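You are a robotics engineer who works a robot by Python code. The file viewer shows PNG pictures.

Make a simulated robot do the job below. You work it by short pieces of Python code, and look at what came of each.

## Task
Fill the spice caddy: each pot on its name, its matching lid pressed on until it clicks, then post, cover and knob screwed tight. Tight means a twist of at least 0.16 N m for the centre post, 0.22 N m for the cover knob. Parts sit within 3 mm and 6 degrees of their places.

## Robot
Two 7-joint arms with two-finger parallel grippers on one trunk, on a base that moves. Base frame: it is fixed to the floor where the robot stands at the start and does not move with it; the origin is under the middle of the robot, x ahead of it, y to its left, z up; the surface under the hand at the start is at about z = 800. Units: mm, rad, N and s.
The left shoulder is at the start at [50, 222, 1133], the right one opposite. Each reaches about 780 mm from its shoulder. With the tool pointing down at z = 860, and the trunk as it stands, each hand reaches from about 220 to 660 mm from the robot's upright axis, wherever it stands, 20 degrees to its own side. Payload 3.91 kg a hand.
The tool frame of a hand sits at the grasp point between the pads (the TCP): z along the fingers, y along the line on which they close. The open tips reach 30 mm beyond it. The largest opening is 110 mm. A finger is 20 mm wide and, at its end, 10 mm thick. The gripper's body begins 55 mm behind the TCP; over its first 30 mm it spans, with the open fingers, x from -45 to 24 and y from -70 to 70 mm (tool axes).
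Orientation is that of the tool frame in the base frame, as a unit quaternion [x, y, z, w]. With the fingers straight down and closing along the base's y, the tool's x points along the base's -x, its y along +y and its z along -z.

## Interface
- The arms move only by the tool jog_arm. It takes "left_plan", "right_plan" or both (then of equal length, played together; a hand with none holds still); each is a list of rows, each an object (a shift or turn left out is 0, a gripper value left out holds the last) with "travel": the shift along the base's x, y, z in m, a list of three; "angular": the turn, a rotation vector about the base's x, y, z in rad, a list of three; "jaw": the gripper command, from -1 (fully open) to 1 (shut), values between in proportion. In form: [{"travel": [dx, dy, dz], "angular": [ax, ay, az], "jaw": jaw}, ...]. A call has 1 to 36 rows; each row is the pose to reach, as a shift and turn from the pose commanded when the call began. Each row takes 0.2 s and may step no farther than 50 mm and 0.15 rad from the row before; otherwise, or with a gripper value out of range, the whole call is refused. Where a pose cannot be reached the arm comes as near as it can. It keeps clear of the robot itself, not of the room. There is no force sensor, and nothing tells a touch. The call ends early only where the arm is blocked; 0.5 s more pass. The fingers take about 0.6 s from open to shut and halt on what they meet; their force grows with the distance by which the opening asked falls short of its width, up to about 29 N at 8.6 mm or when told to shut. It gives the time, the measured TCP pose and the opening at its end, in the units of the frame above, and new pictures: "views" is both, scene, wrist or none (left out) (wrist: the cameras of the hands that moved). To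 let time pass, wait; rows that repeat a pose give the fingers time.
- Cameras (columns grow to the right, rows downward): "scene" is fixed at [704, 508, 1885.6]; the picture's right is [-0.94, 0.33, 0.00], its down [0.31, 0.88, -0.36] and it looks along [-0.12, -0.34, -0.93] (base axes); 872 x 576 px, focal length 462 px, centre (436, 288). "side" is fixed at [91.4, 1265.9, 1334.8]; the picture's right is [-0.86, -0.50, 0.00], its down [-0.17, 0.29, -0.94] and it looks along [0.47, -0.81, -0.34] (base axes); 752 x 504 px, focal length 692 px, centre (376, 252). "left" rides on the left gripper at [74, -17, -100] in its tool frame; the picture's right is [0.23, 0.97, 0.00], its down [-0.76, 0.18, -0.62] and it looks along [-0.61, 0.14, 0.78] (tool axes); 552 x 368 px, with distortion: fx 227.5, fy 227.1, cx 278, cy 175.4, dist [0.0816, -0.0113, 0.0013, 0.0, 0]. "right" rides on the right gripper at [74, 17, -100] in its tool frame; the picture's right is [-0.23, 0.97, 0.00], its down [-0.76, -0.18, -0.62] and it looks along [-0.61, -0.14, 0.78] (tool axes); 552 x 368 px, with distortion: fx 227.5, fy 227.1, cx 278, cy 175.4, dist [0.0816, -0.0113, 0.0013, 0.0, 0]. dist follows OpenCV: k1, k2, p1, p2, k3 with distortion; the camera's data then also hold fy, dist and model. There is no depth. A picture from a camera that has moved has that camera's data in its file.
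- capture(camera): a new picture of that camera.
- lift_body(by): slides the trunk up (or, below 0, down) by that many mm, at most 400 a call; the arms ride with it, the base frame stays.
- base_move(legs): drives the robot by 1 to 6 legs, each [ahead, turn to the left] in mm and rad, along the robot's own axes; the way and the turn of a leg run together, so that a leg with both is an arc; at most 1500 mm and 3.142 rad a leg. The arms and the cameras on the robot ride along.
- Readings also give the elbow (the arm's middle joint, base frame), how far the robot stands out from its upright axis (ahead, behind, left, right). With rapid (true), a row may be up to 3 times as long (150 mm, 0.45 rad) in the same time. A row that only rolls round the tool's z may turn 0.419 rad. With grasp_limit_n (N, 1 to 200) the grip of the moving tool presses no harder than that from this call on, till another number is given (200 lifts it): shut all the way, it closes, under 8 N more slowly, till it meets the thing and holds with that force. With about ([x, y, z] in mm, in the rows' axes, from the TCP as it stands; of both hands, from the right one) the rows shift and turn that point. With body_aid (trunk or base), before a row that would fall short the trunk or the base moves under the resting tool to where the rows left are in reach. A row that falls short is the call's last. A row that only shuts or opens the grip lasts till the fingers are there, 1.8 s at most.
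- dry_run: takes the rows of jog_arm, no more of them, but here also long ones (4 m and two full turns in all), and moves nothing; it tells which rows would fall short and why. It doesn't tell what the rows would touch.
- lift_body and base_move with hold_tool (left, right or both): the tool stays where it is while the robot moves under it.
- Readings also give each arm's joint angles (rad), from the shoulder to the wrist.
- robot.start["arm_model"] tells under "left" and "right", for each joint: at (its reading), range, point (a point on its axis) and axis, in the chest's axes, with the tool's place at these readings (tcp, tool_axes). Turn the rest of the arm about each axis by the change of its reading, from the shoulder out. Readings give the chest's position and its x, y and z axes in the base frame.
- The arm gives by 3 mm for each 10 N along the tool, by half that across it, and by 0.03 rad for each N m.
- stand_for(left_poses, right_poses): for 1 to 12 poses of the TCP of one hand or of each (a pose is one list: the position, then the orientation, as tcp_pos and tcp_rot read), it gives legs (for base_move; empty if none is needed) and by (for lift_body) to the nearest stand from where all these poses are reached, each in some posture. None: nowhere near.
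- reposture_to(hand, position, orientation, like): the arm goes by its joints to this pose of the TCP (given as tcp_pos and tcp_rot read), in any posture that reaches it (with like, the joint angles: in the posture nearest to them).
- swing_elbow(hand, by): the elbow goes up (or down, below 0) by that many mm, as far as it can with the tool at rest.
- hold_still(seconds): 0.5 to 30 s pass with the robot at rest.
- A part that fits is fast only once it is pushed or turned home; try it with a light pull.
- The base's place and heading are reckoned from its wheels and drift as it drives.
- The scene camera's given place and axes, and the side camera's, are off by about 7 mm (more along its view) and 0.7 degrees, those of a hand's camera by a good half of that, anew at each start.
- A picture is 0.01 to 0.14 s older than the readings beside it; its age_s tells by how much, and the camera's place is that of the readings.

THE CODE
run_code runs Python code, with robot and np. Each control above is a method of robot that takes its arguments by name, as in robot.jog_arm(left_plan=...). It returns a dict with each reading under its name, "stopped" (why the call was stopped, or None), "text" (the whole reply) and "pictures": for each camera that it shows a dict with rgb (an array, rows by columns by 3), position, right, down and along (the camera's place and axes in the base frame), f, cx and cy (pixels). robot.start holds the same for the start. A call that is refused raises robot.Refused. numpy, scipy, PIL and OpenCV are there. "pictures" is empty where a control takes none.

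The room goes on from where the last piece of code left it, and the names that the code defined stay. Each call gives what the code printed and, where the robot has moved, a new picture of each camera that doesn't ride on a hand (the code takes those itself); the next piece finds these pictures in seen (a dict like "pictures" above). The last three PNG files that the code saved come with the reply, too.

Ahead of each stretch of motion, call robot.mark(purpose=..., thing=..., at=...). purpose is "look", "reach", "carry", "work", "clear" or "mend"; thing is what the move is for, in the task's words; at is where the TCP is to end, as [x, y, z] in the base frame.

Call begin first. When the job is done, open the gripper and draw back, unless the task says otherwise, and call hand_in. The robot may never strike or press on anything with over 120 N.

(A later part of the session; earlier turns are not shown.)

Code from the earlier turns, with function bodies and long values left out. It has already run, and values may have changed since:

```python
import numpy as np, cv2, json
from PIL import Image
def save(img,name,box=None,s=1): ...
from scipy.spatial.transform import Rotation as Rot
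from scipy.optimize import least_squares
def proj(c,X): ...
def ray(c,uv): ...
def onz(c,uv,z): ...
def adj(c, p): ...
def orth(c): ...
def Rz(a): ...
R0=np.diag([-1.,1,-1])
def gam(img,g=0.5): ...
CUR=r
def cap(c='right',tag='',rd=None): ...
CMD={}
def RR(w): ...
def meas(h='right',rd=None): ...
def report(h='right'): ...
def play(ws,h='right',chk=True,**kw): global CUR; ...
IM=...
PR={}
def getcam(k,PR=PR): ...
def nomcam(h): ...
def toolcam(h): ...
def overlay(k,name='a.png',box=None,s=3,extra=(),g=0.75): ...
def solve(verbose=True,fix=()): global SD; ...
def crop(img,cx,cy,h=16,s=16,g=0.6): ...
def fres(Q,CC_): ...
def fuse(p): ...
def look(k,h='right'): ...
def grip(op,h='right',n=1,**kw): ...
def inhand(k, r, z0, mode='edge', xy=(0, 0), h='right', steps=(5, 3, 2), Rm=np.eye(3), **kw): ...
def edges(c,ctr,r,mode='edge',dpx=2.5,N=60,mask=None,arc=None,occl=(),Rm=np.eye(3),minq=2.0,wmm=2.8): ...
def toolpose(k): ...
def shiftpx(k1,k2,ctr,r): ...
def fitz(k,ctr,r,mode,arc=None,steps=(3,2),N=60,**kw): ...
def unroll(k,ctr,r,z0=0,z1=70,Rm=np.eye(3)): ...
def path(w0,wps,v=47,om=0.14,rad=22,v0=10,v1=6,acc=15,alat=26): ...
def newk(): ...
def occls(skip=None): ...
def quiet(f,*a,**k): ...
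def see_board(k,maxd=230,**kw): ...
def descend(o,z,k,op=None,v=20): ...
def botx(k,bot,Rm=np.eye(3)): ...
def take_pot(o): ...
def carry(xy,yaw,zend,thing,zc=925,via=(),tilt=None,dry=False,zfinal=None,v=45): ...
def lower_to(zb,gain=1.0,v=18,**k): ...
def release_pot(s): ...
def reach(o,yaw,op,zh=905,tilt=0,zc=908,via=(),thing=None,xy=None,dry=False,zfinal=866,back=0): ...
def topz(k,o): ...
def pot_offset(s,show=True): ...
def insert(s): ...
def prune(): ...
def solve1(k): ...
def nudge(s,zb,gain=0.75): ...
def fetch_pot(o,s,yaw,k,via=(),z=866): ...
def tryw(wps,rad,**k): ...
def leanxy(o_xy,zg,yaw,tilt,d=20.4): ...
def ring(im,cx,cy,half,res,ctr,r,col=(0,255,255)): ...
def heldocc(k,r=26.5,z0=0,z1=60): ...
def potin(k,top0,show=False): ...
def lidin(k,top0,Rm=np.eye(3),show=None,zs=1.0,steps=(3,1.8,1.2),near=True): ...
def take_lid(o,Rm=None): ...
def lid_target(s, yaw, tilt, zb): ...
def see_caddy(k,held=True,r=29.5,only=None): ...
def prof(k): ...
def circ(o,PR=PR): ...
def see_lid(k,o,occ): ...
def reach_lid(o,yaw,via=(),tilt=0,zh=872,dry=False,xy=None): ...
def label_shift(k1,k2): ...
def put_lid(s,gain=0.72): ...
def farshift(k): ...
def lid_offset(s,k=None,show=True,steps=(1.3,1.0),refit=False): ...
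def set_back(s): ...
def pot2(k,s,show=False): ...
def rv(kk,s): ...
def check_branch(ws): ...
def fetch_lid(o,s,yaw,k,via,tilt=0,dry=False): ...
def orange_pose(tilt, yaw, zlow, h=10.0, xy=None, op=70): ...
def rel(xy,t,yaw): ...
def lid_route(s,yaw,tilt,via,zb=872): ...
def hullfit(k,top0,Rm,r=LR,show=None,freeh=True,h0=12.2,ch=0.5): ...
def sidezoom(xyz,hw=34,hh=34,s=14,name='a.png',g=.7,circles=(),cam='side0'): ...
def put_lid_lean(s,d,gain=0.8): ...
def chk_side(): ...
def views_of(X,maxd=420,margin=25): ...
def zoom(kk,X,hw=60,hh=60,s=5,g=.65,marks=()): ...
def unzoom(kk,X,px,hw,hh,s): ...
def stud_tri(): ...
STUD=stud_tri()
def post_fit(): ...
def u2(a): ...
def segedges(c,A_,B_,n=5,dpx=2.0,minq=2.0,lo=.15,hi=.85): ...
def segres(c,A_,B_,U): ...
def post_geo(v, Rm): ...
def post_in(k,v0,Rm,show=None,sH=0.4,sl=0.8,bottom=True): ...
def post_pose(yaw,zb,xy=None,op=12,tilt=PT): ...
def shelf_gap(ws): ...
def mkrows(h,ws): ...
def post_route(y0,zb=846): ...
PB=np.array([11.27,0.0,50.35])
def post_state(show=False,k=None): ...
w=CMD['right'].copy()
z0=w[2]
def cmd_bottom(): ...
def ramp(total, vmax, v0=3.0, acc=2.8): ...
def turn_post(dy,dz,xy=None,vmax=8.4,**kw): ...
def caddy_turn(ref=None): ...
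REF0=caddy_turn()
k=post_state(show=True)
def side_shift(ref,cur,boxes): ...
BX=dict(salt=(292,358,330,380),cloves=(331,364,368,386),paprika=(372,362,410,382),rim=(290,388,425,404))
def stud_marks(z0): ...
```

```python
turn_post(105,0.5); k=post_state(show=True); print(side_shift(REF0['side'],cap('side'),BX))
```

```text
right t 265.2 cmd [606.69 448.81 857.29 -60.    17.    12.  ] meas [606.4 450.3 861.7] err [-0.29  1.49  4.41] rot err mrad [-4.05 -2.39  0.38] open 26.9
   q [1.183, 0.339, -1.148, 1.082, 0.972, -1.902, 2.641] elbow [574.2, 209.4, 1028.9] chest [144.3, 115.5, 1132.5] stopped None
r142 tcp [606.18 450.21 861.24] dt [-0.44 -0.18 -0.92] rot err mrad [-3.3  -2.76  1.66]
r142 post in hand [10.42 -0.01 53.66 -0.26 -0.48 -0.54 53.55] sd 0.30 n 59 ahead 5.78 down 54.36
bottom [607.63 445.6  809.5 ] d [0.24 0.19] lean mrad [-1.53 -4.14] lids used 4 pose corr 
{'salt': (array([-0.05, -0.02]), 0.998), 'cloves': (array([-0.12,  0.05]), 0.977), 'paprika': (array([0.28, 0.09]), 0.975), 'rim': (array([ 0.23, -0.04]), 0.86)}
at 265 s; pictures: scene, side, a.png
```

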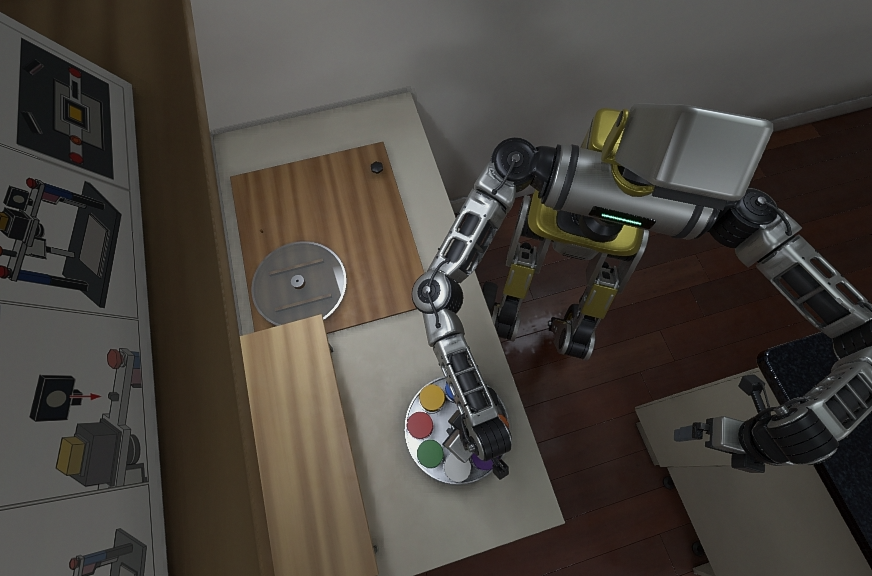

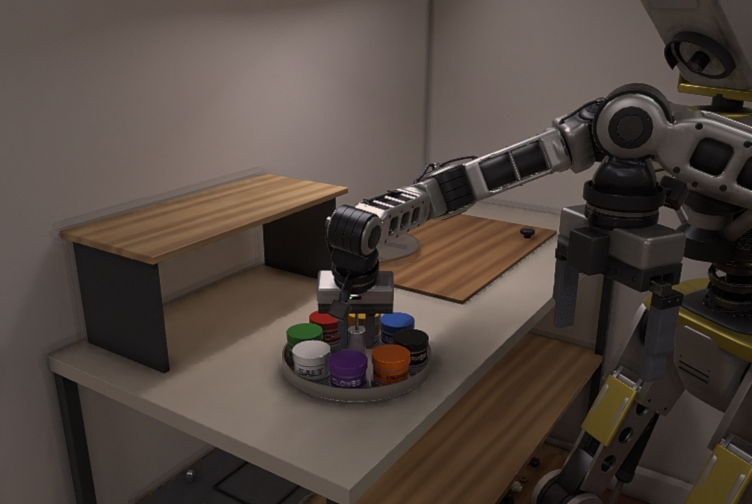

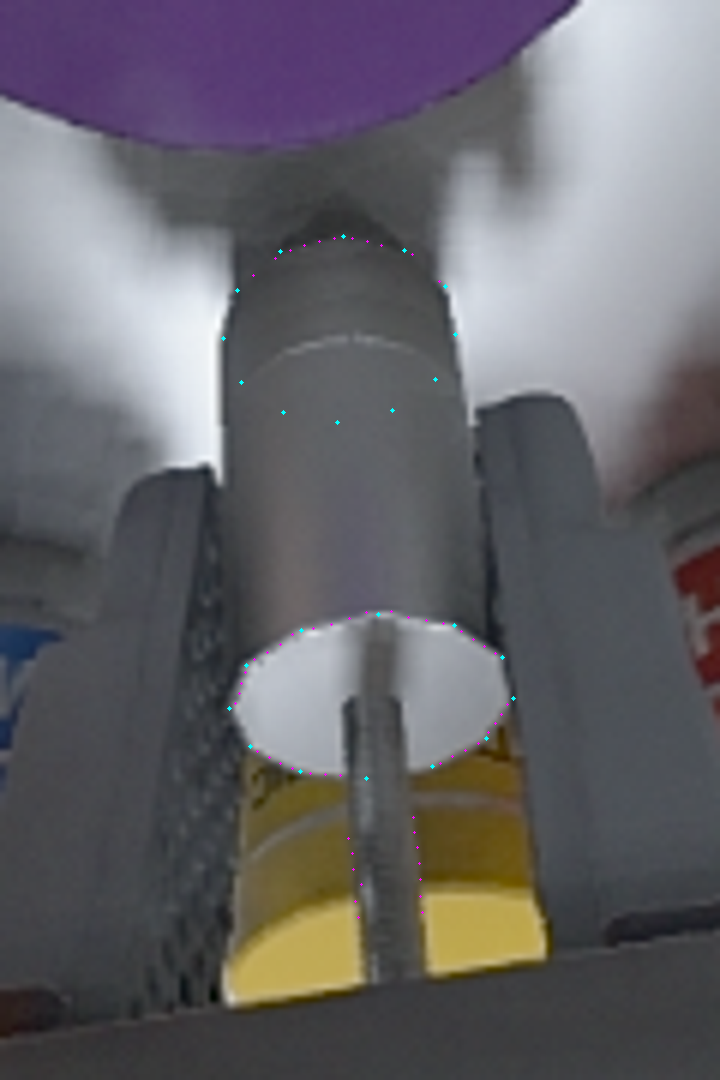

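```python
s_before=cap('side'); w=CMD['right'].copy(); z0=w[2]
play([np.r_[w[:2],z0+e,w[3:]] for e in (3,5.5,6.8)]); k=post_state(); print(side_shift(s_before,cap('side'),BX))
```

```text
right t 266.0 cmd [606.69 448.81 864.09 -60.    17.    12.  ] meas [606.4 450.3 861.7] err [-0.29  1.49 -2.39] rot err mrad [-3.07 -0.67  0.23] open 26.9
   q [1.182, 0.342, -1.147, 1.091, 0.974, -1.906, 2.646] elbow [578.3, 208.6, 1031.5] chest [146.1, 117.8, 1132.9] stopped None
r143 tcp [606.2  450.21 861.25] dt [-0.41 -0.18 -0.89] rot err mrad [-2.85 -1.87  0.59]
r143 post in hand [10.43 -0.05 53.7  -0.25 -0.44 -0.7  53.54] sd 0.31 n 61 ahead 5.78 down 54.39
bottom [607.84 445.46 809.5 ] d [0.02 0.33] lean mrad [-1.41 -2.68] lids used 5 pose corr 
{'salt': (array([-0.02, -0.  ]), 0.997), 'cloves': (array([ 0.01, -0.03]), 0.993), 'paprika': (array([-0.05, -0.07]), 0.992), 'rim': (array([-0.  ,  0.01]), 0.993)}
at 266 s; pictures: scene, side
```

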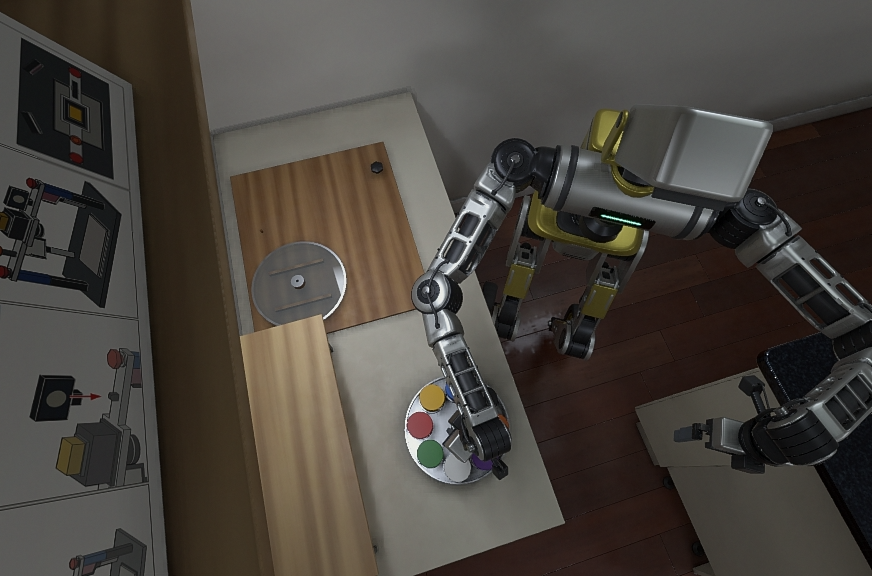

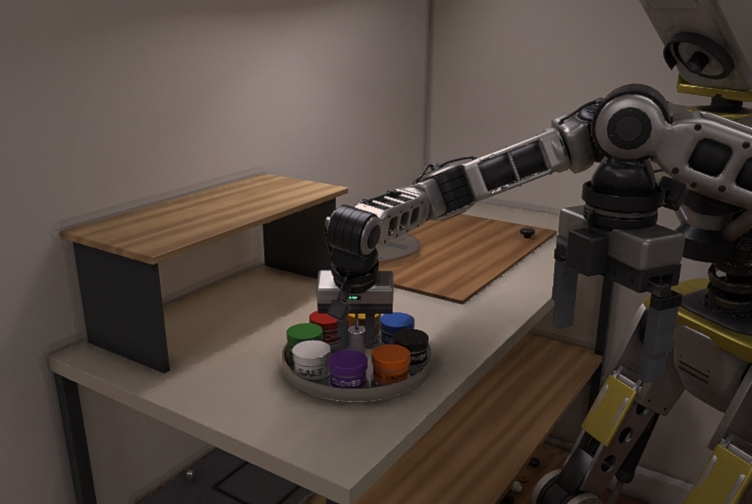

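```python
print({q:PR[q] for q in PR if q in('rim','rgeo','cgeo','he_left','he_right','geo','sgeo')}, [q for q in PR if not q.startswith(('r','pt_','lid_','in_','on_','im','pose'))][:40])
print('left cmd',CMD['left'],'reads',meas('left')[0])
cs=getcam('scene0') if 'scene0' in IM else None
print([q for q in IM if not q.startswith('r')])
def rim_marks(r,z):
    a=np.radians(np.arange(0,360,1.5)); return np.c_[STUD[0]+r*np.cos(a),STUD[1]+r*np.sin(a),np.full(len(a),z)]
try: print(circ('rim'))
except Exception as e: print(e)
save(np.hstack([zoom('r128',[495,455,826],40,70,6,marks=[rim_marks(117,826),rim_marks(114,826)]),zoom('r93',[575,338,826],40,70,6,marks=[rim_marks(117,826),rim_marks(114,826)]),zoom('r111',[722,470,826],40,70,6,marks=[rim_marks(117,826),rim_marks(114,826)])]),'a.png')
sc=orth(seen['scene'])
for z in (500,650,800): print(z,onz(sc,[(637,405),(760,350),(565,523),(410,92)],z).round(0))
pl=cap('left'); save(gam(pl['rgb'],.7),'b.png')
```

```text
{'he_left': array([-1.85, -0.25, -1.53,  0.25,  0.1 ,  0.22]), 'he_right': array([-0.61, -2.37, -2.17, -0.05, -0.29,  0.11]), 'cgeo': array([ 82.96, 815.47,  28.01, 827.  , 117.  ])} ['he_scene', 'he_side', 'he_left', 'he_right', 'T0', 'T1', 'caddy', 'cgeo', 'pgeo', 'lgeo', 'pot_salt', 'pot_pepper', 'pot_turmeric', 'pot_paprika', 'pot_cumin', 'pot_chilli', 'pot_cloves', 'pot_cardamom', 'n_left0', 'n_right0', 'n_right1', 'n_left1', 'n_r2', 'n_r3', 'fing', 'n_r4', 'n_r5', 'n_r6', 'n_r7', 'n_r8', 'n_r9', 'igeo', 'n_r11', 'pot_cloves2', 'n_r12', 'n_r13', 'n_r14', 'n_r15', 'n_r16', 'n_r17']
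left cmd [ 203.1   636.7  1050.4    55.79    0.    110.  ] reads [ 201.6  636.9 1051. ]
['scene0', 'side0', 'left0', 'left1']
(array([607.87, 445.68, 827.  ]), np.float64(117.0), ['caddy', 'cgeo'])
500 [[  94.  545.  500.]
 [-338.  522.  500.]
 [ 424.  758.  500.]
 [ 361. -787.  500.]]
650 [[ 160.  541.  650.]
 [-225.  520.  650.]
 [ 454.  731.  650.]
 [ 398. -646.  650.]]
800 [[ 226.  537.  800.]
 [-113.  519.  800.]
 [ 485.  704.  800.]
 [ 435. -506.  800.]]
at 266 s; pictures: a.png, b.png
```

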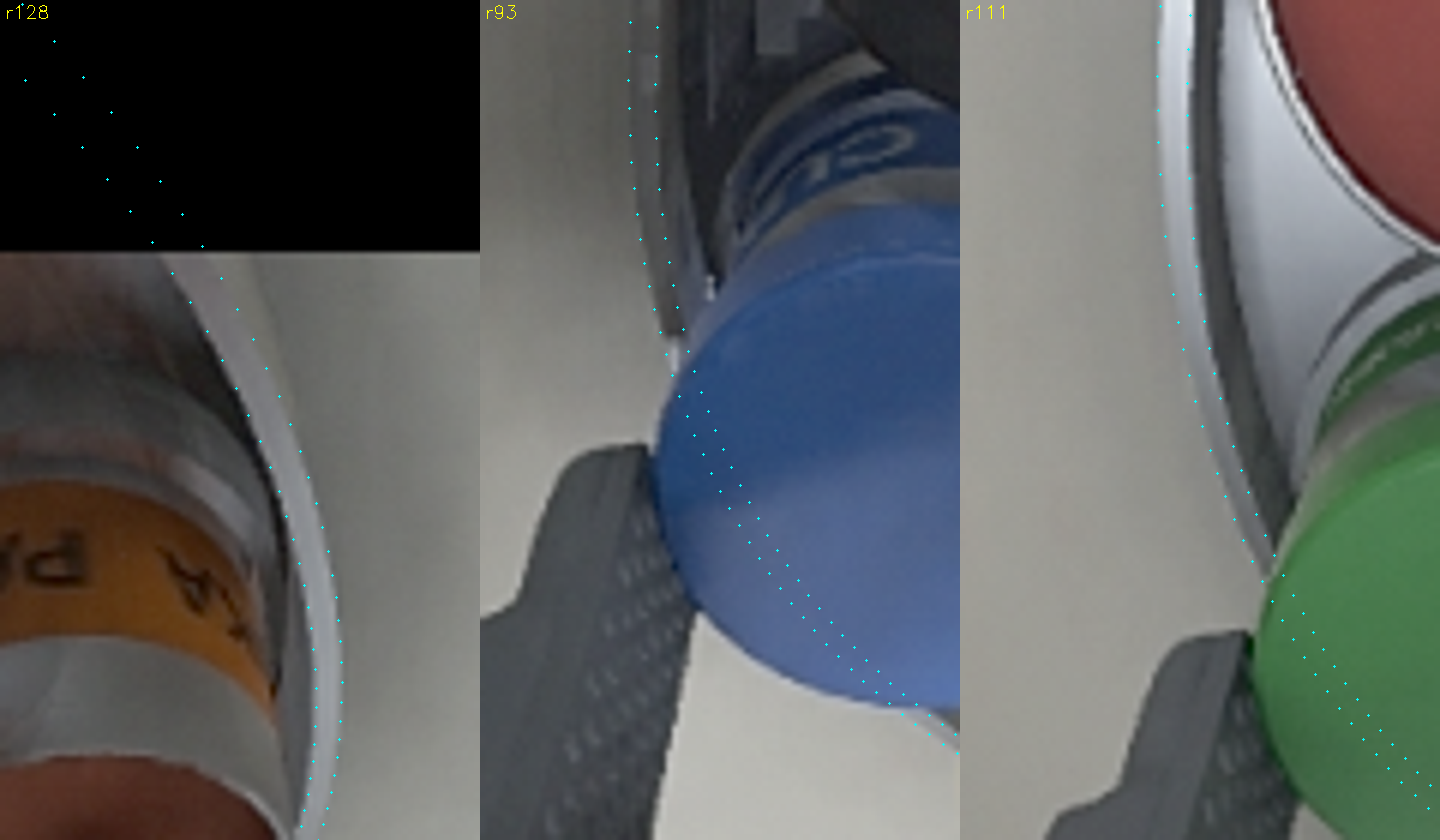

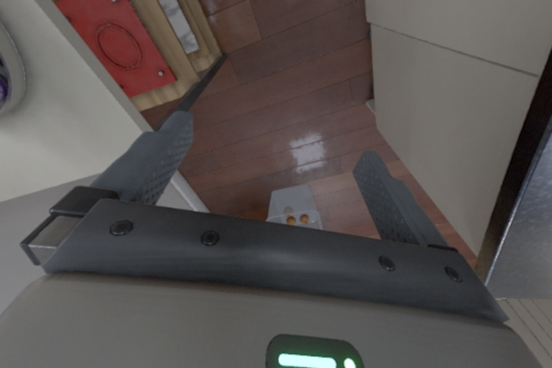

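```python
def counter_edge():
    sc=orth(seen['scene']); n1=np.cross(*ray(sc,[(762,362),(858,572)])); 
    for uv in [(497,268),(520,200),(550,112)]:
        d=ray(pl,uv)[0]; t=(sc['position']-pl['position'])@n1/(d@n1); print('counter edge',(pl['position']+t*d).round(0))
    print('floor corner',onz(sc,(637,405),0).round(0),onz(pl,(368,102),0).round(0)); print('corner at z900',onz(sc,(760,352),900).round(0),'z850',onz(sc,(760,352),850).round(0))
counter_edge(); print(CUR['left_elbow'],CUR['left_joint angles'])
LAZ=181.5; LT=45
def left_pose(push=0.,back=0.,xc=-4.0):
    w=np.r_[0,0,0,LAZ-180,LT,0.]; Rw=RR(w); w[:3]=np.r_[STUD[:2]+117*u2(LAZ),826]-Rw@np.array([xc,0,30.7])+Rw@np.array([0.17*push,0,push-back]); return w
def play2(wl,wr,chk=True,**kw):
    global CUR
    n=max(len(wl),len(wr)); wl=list(wl)+[wl[-1]]*(n-len(wl)); wr=list(wr)+[wr[-1]]*(n-len(wr)); assert n<=36
    pl_=dict(left_plan=mkrows('left',wl),right_plan=mkrows('right',wr))
    if chk:
        tx=robot.dry_run(**pl_)['text']
        if chk=='only' or tx!='every row is in reach': print(n,tx); return False
    r=robot.jog_arm(**pl_,**kw); CUR=r; CMD['left']=np.array(wl[-1],float); CMD['right']=np.array(wr[-1],float); report('left'); report('right')
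    if r['stopped']: print(r['text']); raise RuntimeError('stopped')
    return True
AX=STUD[:2]+[.7,-.5]
def roll_rows(w0,y1,z1=None,op=None,vmax=23.5,v0=7,acc=8):
    out=[]
    for f in ramp(y1-w0[3],vmax,v0,acc):
        w=np.array(w0,float); w[3]+=f*(y1-w0[3])
        if z1 is not None: w[2]+=f*(z1-w0[2])
        if op is not None: w[5]=op
        out.append(w)
    return out
w=CMD['right'].copy(); w1=w.copy(); w1[2]=861.7; w1[5]=46; up=np.r_[AX,858.5,-60,0,46]
wr=[w1,w1]+[w1+(up-w1)*f for f in(.25,.68,1)]+roll_rows(up,240)
hl=left_pose(back=14); wl=path(CMD['left'],[[345,505,975,22,28,30],hl],rad=[120,10],v1=4,acc=12)
print(len(wr),len(wl),hl); play2(wl,wr,chk='only')
```

```text
counter edge [ 154.  615. 1128.]
counter edge [ 148.  606. 1122.]
counter edge [ 141.  597. 1114.]
floor corner [[-126.  559.    0.]] [[ -94. 1139.    0.]]
corner at z900 [[-35. 521. 900.]] z850 [[-72. 522. 850.]]
[-66.9, 575.9, 1153.8] [1.637, 0.845, -1.307, 1.651, -1.499, 1.88, -2.316]
20 13 [456.48 441.83 854.78   1.5   45.     0.  ]
20 every row is in reach
at 266 s; pictures: scene, side
```

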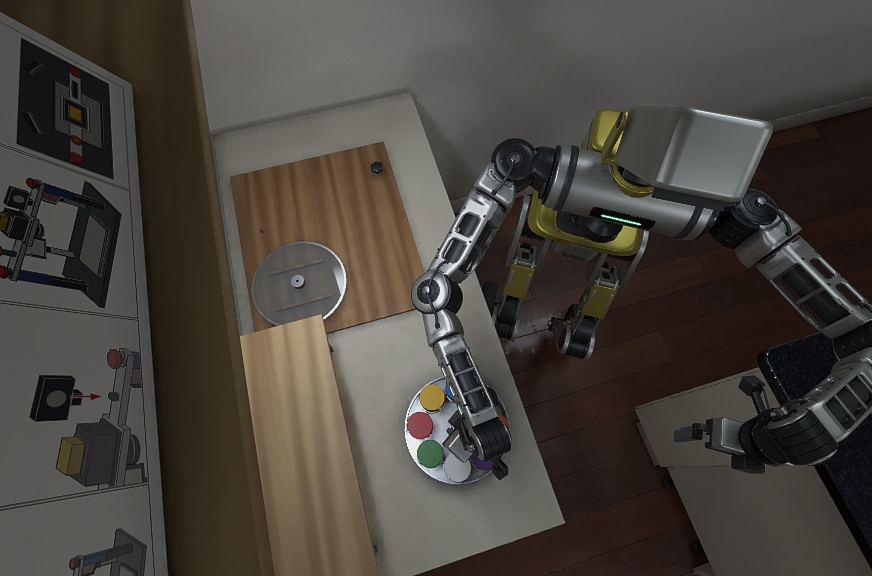

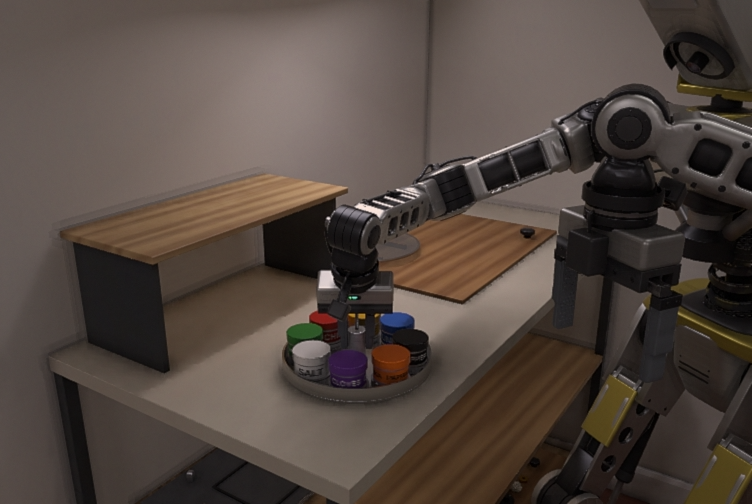

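```python
wl=path(CMD['left'],[[345,505,975,22,28,30],hl],rad=[120,10],v1=3,acc=6,v=32,om=0.1); print(len(wl),len(wr))
robot.mark(purpose='reach',thing='centre post (new grip) and caddy rim (to hold it)',at=[float(x) for x in up[:3]])
ok=play2(wl,wr)
k=newk(); look(k); quiet(see_caddy,k,held=False); overlay(k,'a.png',(60,0,500,250),3)
pl=cap('left'); save(np.array(Image.fromarray(gam(pl['rgb'],.7)).resize((1104,736),Image.BICUBIC)),'b.png')
```

```text
17 20
left t 270.4 cmd [456.48 441.83 854.78   1.5   45.     0.  ] meas [453.5 442.1 854.1] err [-2.98  0.27 -0.68] rot err mrad [ 0.83 -0.48 -2.03] open 0.1
   q [1.161, 0.389, -1.593, 1.806, -2.45, 0.826, -2.452] elbow [57.6, 552.7, 1019.5] chest [145.8, 117.2, 1133.2] stopped None
right t 270.4 cmd [608.57 445.29 858.5  240.     0.    46.  ] meas [607.7 446.2 858.1] err [-0.87  0.91 -0.4 ] rot err mrad [0.   0.   4.49] open 46.0
   q [1.311, 0.583, -1.429, 1.302, 1.363, -1.51, -2.51] elbow [619.8, 155.7, 1069.2] chest [145.8, 117.2, 1133.2] stopped None
r144 tcp [607.27 446.25 858.61] dt [-0.87  0.1   1.03] rot err mrad [2.03 0.73 3.68]
at 270 s; pictures: scene, side, a.png, b.png
```

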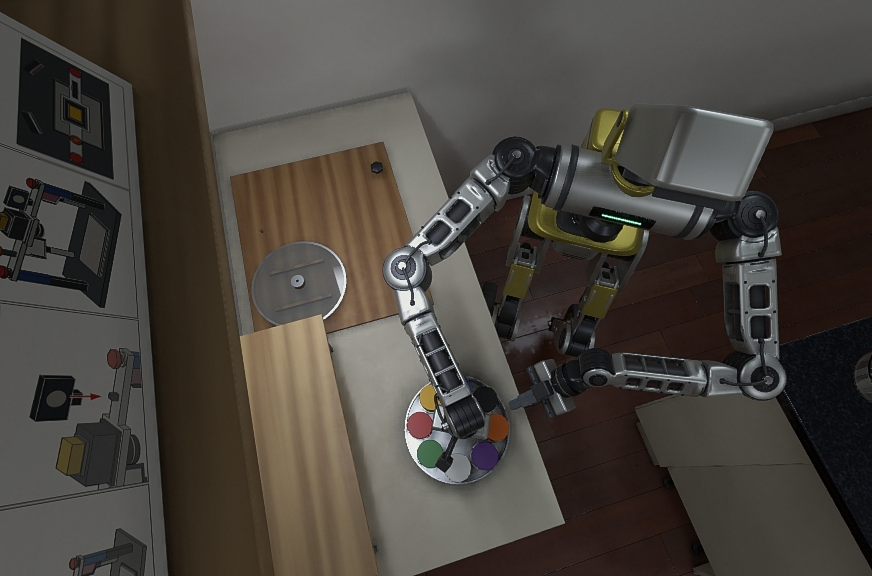

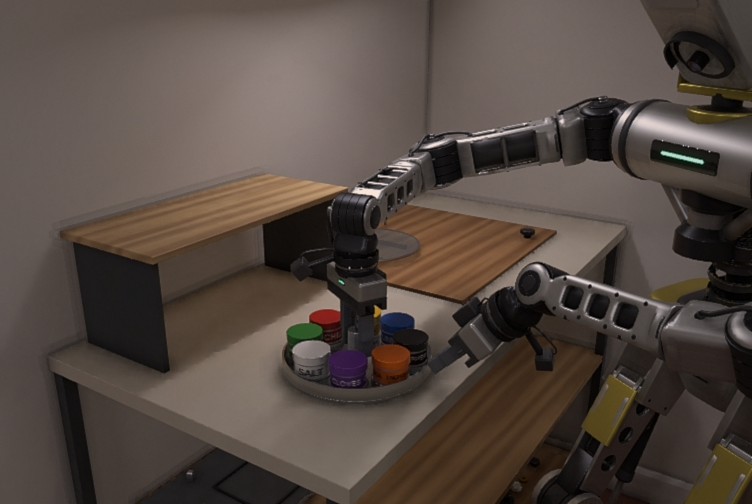

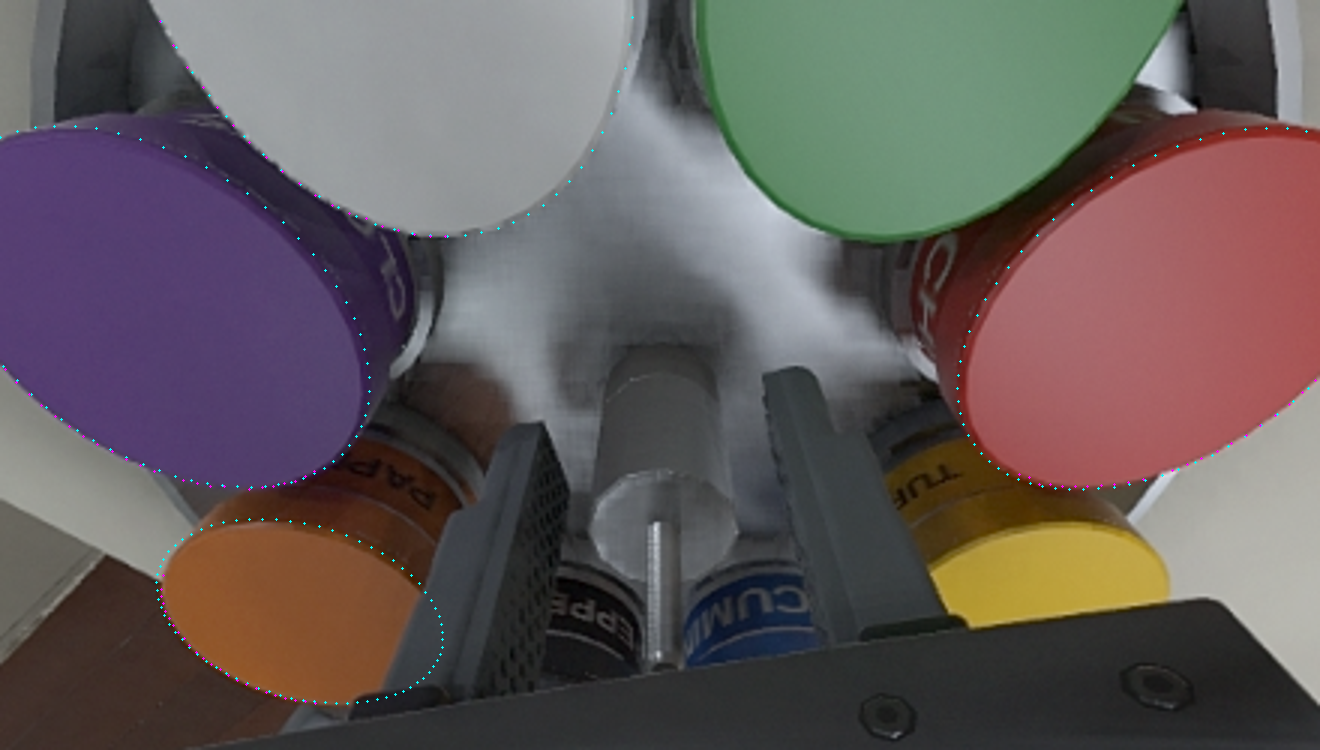

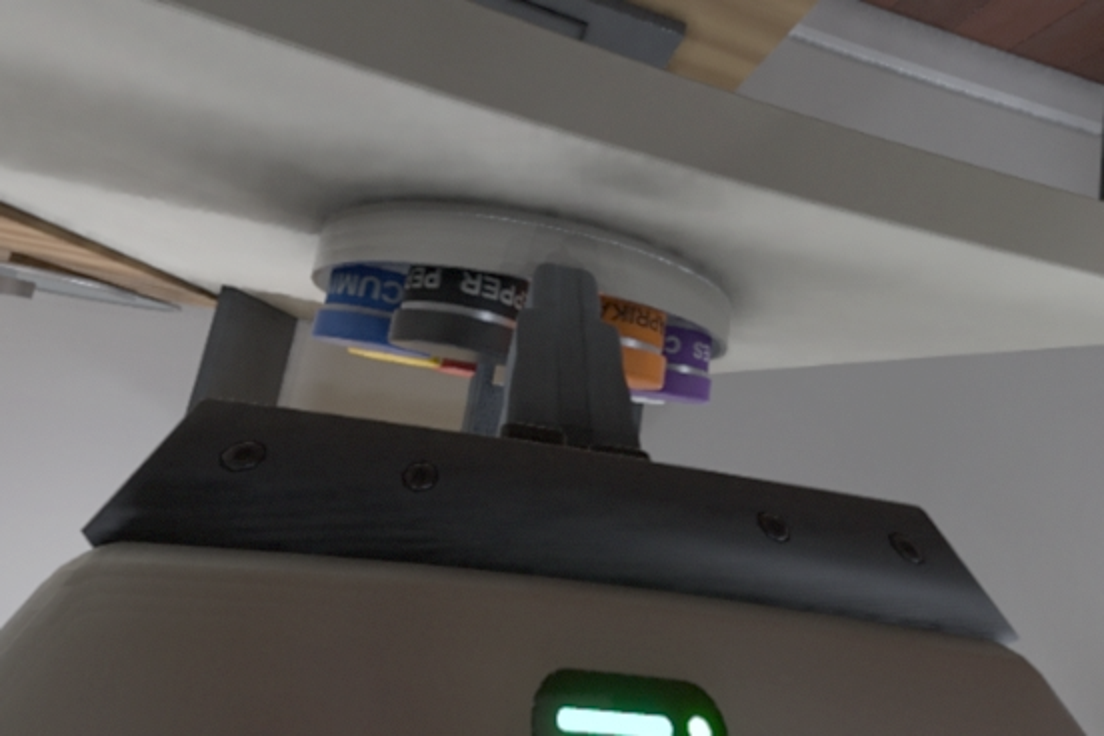

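```python
def post_up(k,show='a.png',ph=0,zb=809.3):
    t,Rt=toolpose(k); Rm=Rt.T@Rz(np.radians(CMD['right'][3]))@R0; b0=Rt.T@(np.r_[STUD[:2],zb]-t)
    c=dict(toolcam('right'),rgb=IM[k]['rgb']); v=np.r_[b0,0,0,ph,52.0]
    # axis is known (the stud); fit only height and phase from the top face's edges
    def geo(x): return post_geo(np.r_[b0-Rm[:,2]*x[0]+Rm[:,1]*x[2],0,0,x[1],52.0],Rm)[1]
    x=np.array([0.,ph,0.]); best=None
    for p0 in (ph-10,ph,ph+10):
        x=np.array([0.,p0,0.])
        for dpx in(2.5,1.5,1.2):
            Tv=geo(x); idx=[i for i in range(12) if abs(((x[1]+30+30*i+180)%360-180))<160]; Us=[segedges(c,Tv[i],Tv[i+1],5,dpx) for i in idx]
            f=lambda y:(lambda T_:np.concatenate([segres(c,T_[i],T_[i+1],U) for i,U in zip(idx,Us) if len(U)]))(geo(y))
            s=least_squares(f,x,loss='soft_l1',f_scale=.3); x=s.x
        if best is None or s.cost/len(s.fun)<best[0]: best=(s.cost/len(s.fun),x,s.fun,Us)
    _,x,e,Us=best; ph_=(x[1]+15)%30-15
    print(k,'tcp',t,'axis in tool',b0[:2],'top z %.2f (foot %.2f) phase %.1f side %.2f sd %.2f n %d'%(zb+52+x[0],zb+x[0],ph_,x[2],e.std(),len(e)))
    if show:
        box=(230,120,330,230); im=np.array(Image.fromarray(gam(c['rgb'],.6)).crop(box).resize((800,880),Image.BICUBIC))
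        for u in (proj(c,geo(x))-box[:2])*8-.5: cv2.circle(im,(int(round(u[0])),int(round(u[1]))),2,(0,255,255),-1)
        for u in (np.vstack(Us)-box[:2])*8-.5: cv2.circle(im,(int(round(u[0])),int(round(u[1]))),1,(255,0,255),-1)
        save(im,show)
    return x
post_up(k);
def lmarks(pl):
    cl=adj(pl,PR['he_left']); box=(140,80,390,220); im=np.array(Image.fromarray(gam(pl['rgb'],.7)).crop(box).resize((1250,700),Image.BICUBIC))
    for M in (rim_marks(117,826),rim_marks(117,800)):
        for u in (proj(cl,M)-box[:2])*5-.5: cv2.circle(im,(int(round(u[0])),int(round(u[1]))),1,(0,255,255),-1)
    return im
save(lmarks(pl),'b.png'); print(fuse(pl)['tcp'])
```

```text
r144 tcp [607.6  445.61 857.84] axis in tool [0.27 0.13] top z 861.43 (foot 809.43) phase 1.5 side 0.34 sd 0.44 n 50
[454.17 442.23 854.11]
at 270 s; pictures: a.png, b.png
```

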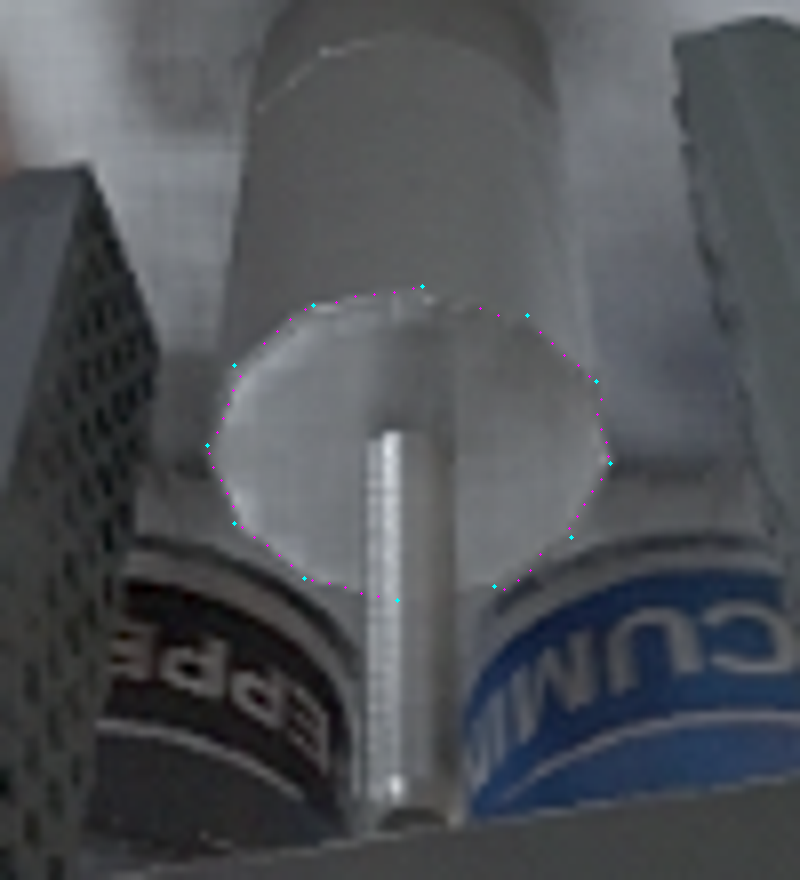

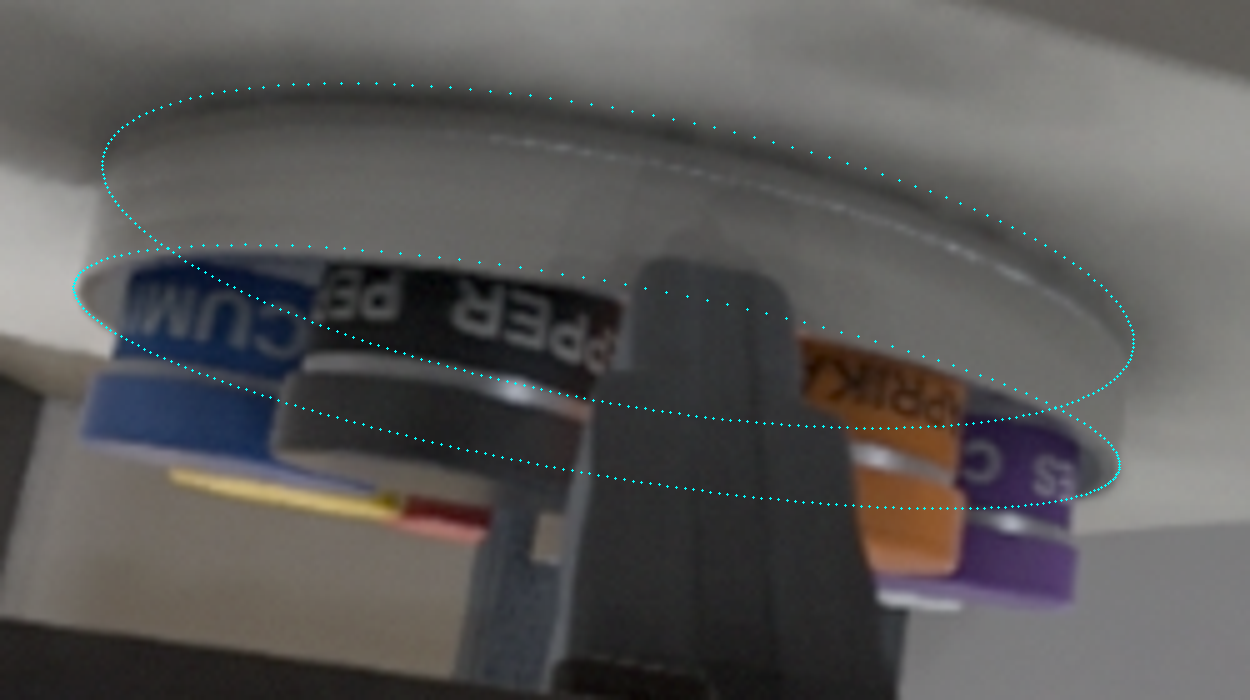

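```python
LOFF=np.array([1.2,0,0.2,0,0,0])
def left_at(push): return (left_pose(push=push) if push>0 else left_pose(back=-push))+LOFF
wl=[left_at(p) for p in(-10,-5.5,-2,0.8,2.8,4.0)]; w=CMD['right'].copy(); w[5]=21.5
robot.mark(purpose='work',thing='centre post (left hand holds the caddy)',at=[float(x) for x in w[:3]])
play2(wl,[w]); pl=cap('left'); save(lmarks(pl),'b.png')
def left_load():
    p=fuse(cap('left')); e=RR(CMD['left']).T@(p['tcp']-CMD['left'][:3]); print('left error in tool axes',e,'tcp',p['tcp'],'nominal touch',left_pose()[:3]); return p
left_load(); print(side_shift(REF0['side'],cap('side'),BX))
k=newk(); look(k); quiet(see_caddy,k,held=False); post_up(k);
```

```text
left t 271.7 cmd [469.93 442.15 841.77   1.5   45.     0.  ] meas [468.9 443.  844.8] err [-1.03  0.85  3.03] rot err mrad [ 1.91 -0.47  0.58] open 0.1
   q [1.15, 0.347, -1.6, 1.737, -2.454, 0.799, -2.464] elbow [67.0, 545.0, 1017.2] chest [145.6, 117.0, 1133.2] stopped None
right t 271.7 cmd [608.57 445.29 858.5  240.     0.    21.5 ] meas [607.9 445.4 858.5] err [-0.67  0.11  0.  ] rot err mrad [ 1.   -1.73  4.49] open 27.1
   q [1.311, 0.585, -1.431, 1.302, 1.361, -1.51, -2.51] elbow [619.8, 155.7, 1069.2] chest [145.6, 117.0, 1133.2] stopped None
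left error in tool axes [-0.86  0.81 -3.39] tcp [468.11 442.91 844.78] nominal touch [466.38 442.09 844.88]
{'salt': (array([-0., -0.]), 0.997), 'cloves': (array([0.11, 0.02]), 0.961), 'paprika': (array([-0.3 ,  0.19]), 0.962), 'rim': (array([0.6 , 0.16]), 0.84)}
r145 tcp [607.85 445.08 858.04] dt [-0.1  -0.64 -0.92] rot err mrad [ 0.02 -2.32  6.48]
r145 tcp [607.51 445.47 858.09] axis in tool [ 0.41 -0.01] top z 861.11 (foot 809.11) phase -5.9 side -0.36 sd 0.39 n 43
at 272 s; pictures: scene, side, b.png, a.png
```

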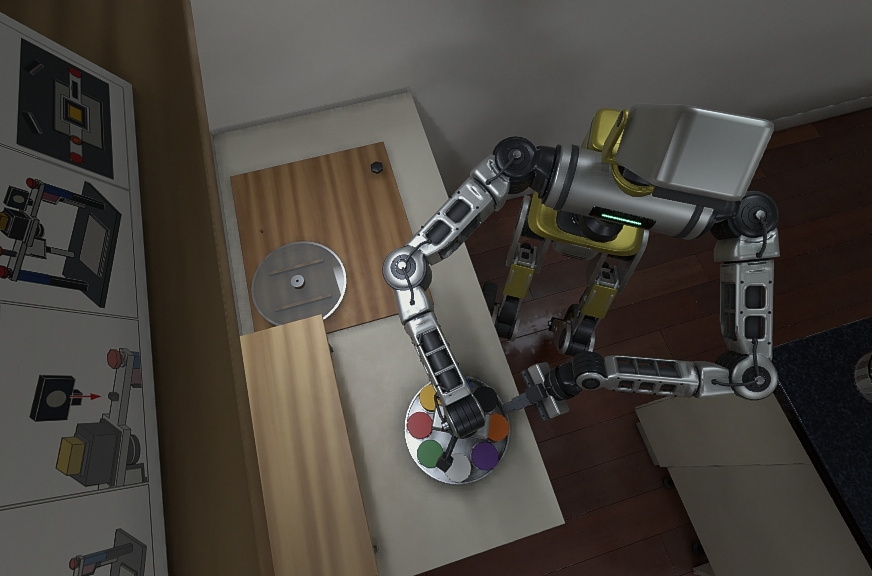

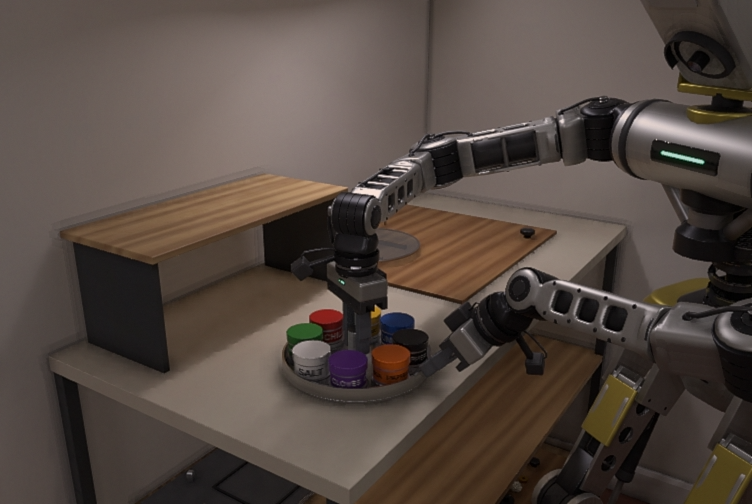

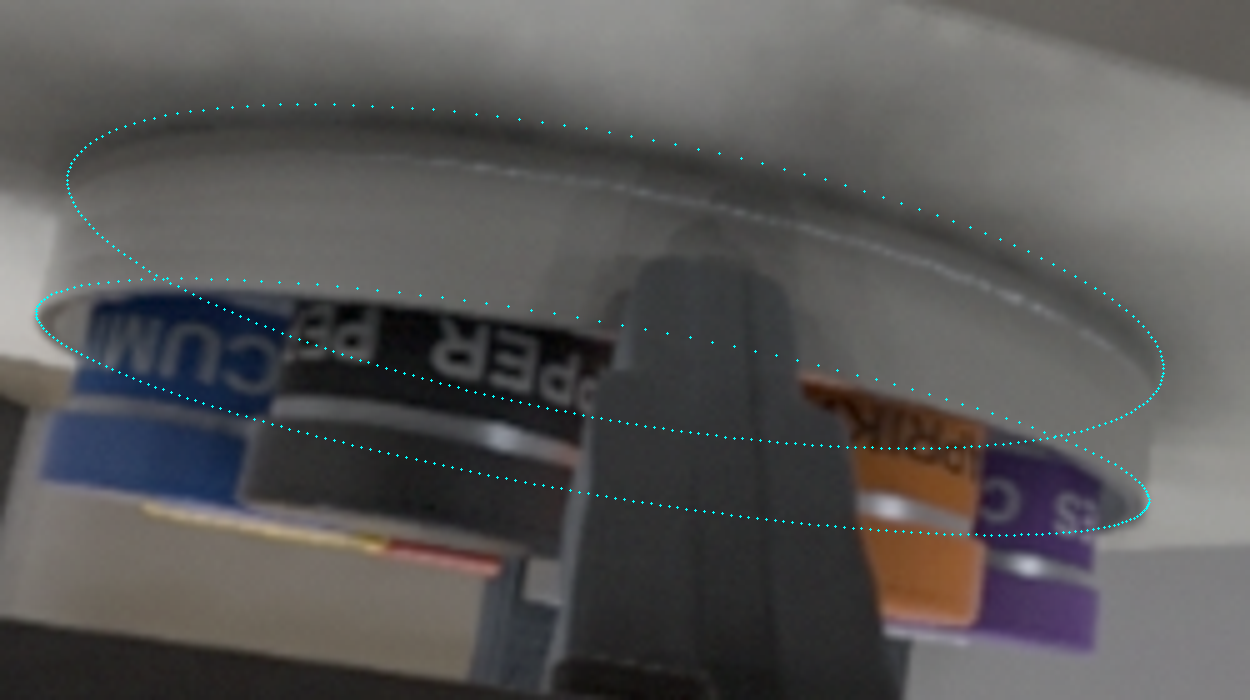

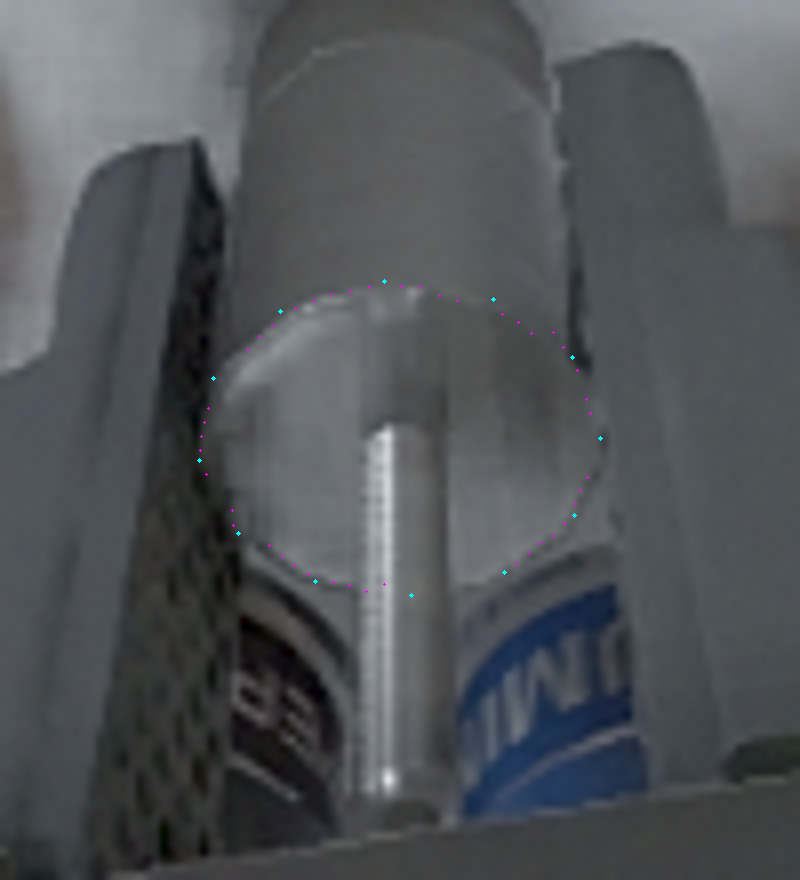

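```python
LREF=cap('left'); SREF=cap('side')
LB=dict(pepper=(215,142,255,158),paprika=(308,160,336,176),cumin=(162,142,192,158))
def stroke(dy,pitch=1.25,vmax=20,thing='centre post (left hand holds the caddy)',**kw):
    w=CMD['right']; ws=roll_rows(w,w[3]-dy,z1=w[2]-pitch*dy/360,vmax=vmax,v0=6,acc=7)
    robot.mark(purpose='work',thing=thing,at=[float(x) for x in ws[-1][:3]]); play(ws,**kw)
    k=newk(); look(k); quiet(see_caddy,k,held=False); t,Rt=toolpose(k)
    print('lag (mrad): camera %.1f'%(1000*Rot.from_matrix(Rt@RR(CMD['right']).T).as_rotvec()[2]),'z',t[2].round(2),'opening',CUR['right_opening'])
    print('side',side_shift(SREF,cap('side'),{q:BX[q] for q in('salt','cloves')}),'left',side_shift(LREF,cap('left'),LB)); return k
k=stroke(150); post_up(k);
```

```text
right t 274.1 cmd [608.57 445.29 857.98  90.     0.    21.5 ] meas [607.9 445.3 858. ] err [-0.67  0.01  0.02] rot err mrad [ 1.41  1.41 -4.24] open 27.1
   q [1.225, 0.571, -1.276, 1.304, 1.267, -1.59, 0.094] elbow [617.7, 157.4, 1049.6] chest [145.5, 117.0, 1130.1] stopped None
r146 tcp [607.76 445.89 857.79] dt [-0.28  1.18 -0.42] rot err mrad [-1.15  1.88 -0.08]
lag (mrad): camera 3.0 z 857.65 opening 27.1
side {'salt': (array([-0.  ,  0.02]), 0.997), 'cloves': (array([-0.07, -0.01]), 0.986)} left {'pepper': (array([0.04, 0.06]), 0.997), 'paprika': (array([0.04, 0.16]), 0.995), 'cumin': (array([ 0.24, -0.17]), 0.991)}
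r146 tcp [608.02 445.86 857.65] axis in tool [-0.04  0.07] top z 860.60 (foot 808.60) phase -0.7 side -0.17 sd 0.26 n 54
at 274 s; pictures: scene, side, a.png
```

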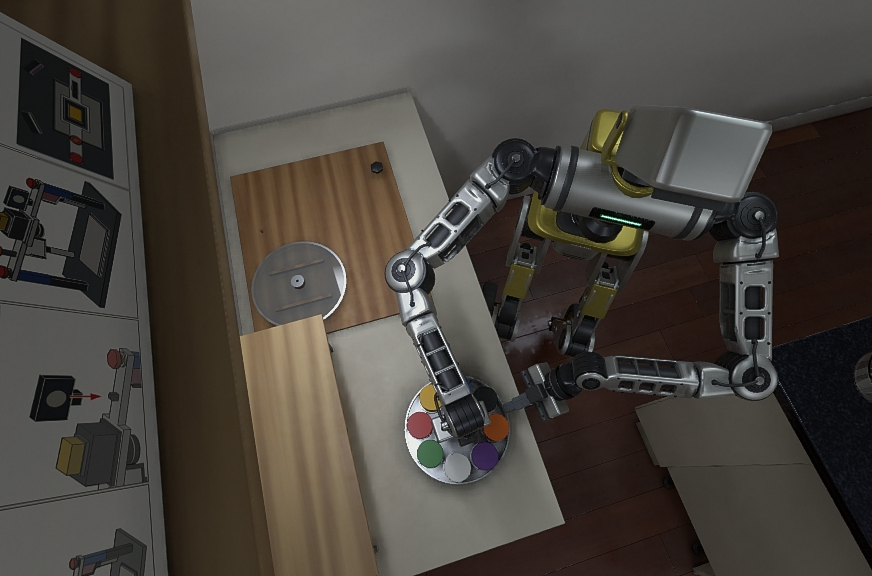

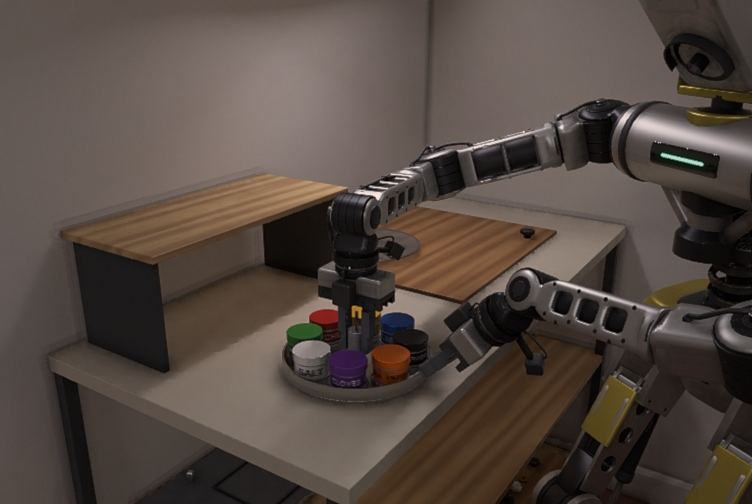

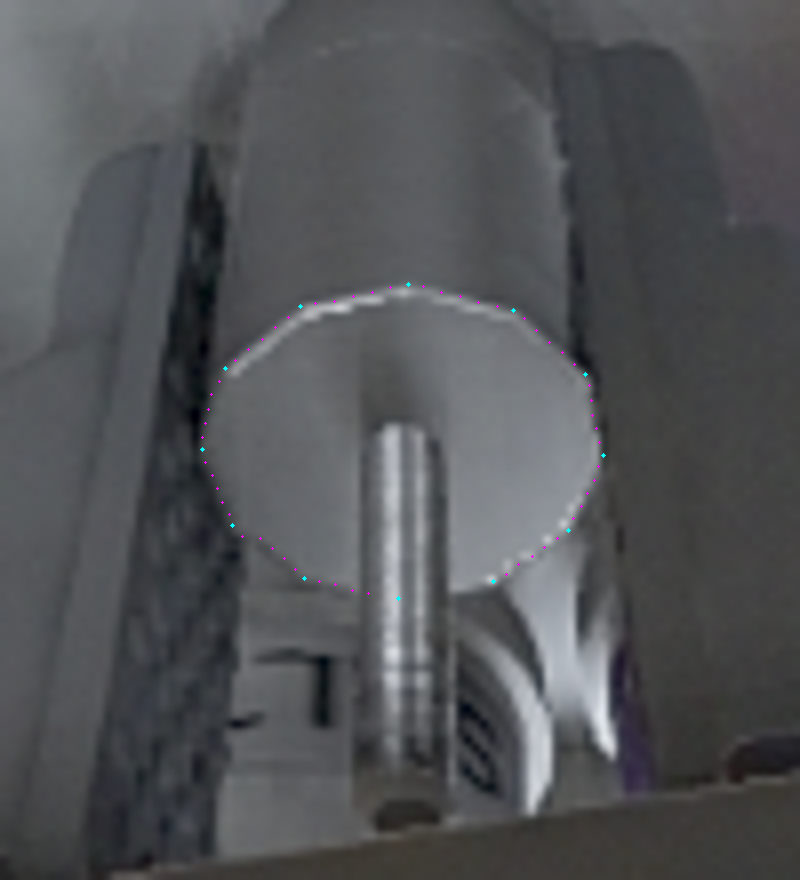

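```python
k=stroke(150); post_up(k,zb=808.2);
```

```text
right t 276.4 cmd [608.57 445.29 857.46 -60.     0.    21.5 ] meas [607.6 445.4 858.3] err [-0.97  0.11  0.84] rot err mrad [ 1.73 -1.   -4.49] open 27.1
   q [1.073, 0.51, -1.012, 1.302, 1.072, -1.719, 2.656] elbow [599.6, 160.5, 1012.7] chest [145.1, 115.6, 1132.1] stopped None
r147 tcp [607.62 445.48 857.69] dt [ 0.03  0.17 -1.23] rot err mrad [ 1.04 -2.12 -1.2 ]
lag (mrad): camera 3.8 z 856.99 opening 27.1
side {'salt': (array([-0.01, -0.01]), 0.999), 'cloves': (array([-0.12, -0.01]), 0.984)} left {'pepper': (array([0.06, 0.09]), 0.994), 'paprika': (array([0.06, 0.11]), 0.996), 'cumin': (array([ 0.24, -0.15]), 0.993)}
r147 tcp [607.7  445.73 856.99] axis in tool [-0.01  0.15] top z 859.65 (foot 807.65) phase 2.1 side -0.49 sd 0.44 n 37
at 276 s; pictures: scene, side, a.png
```

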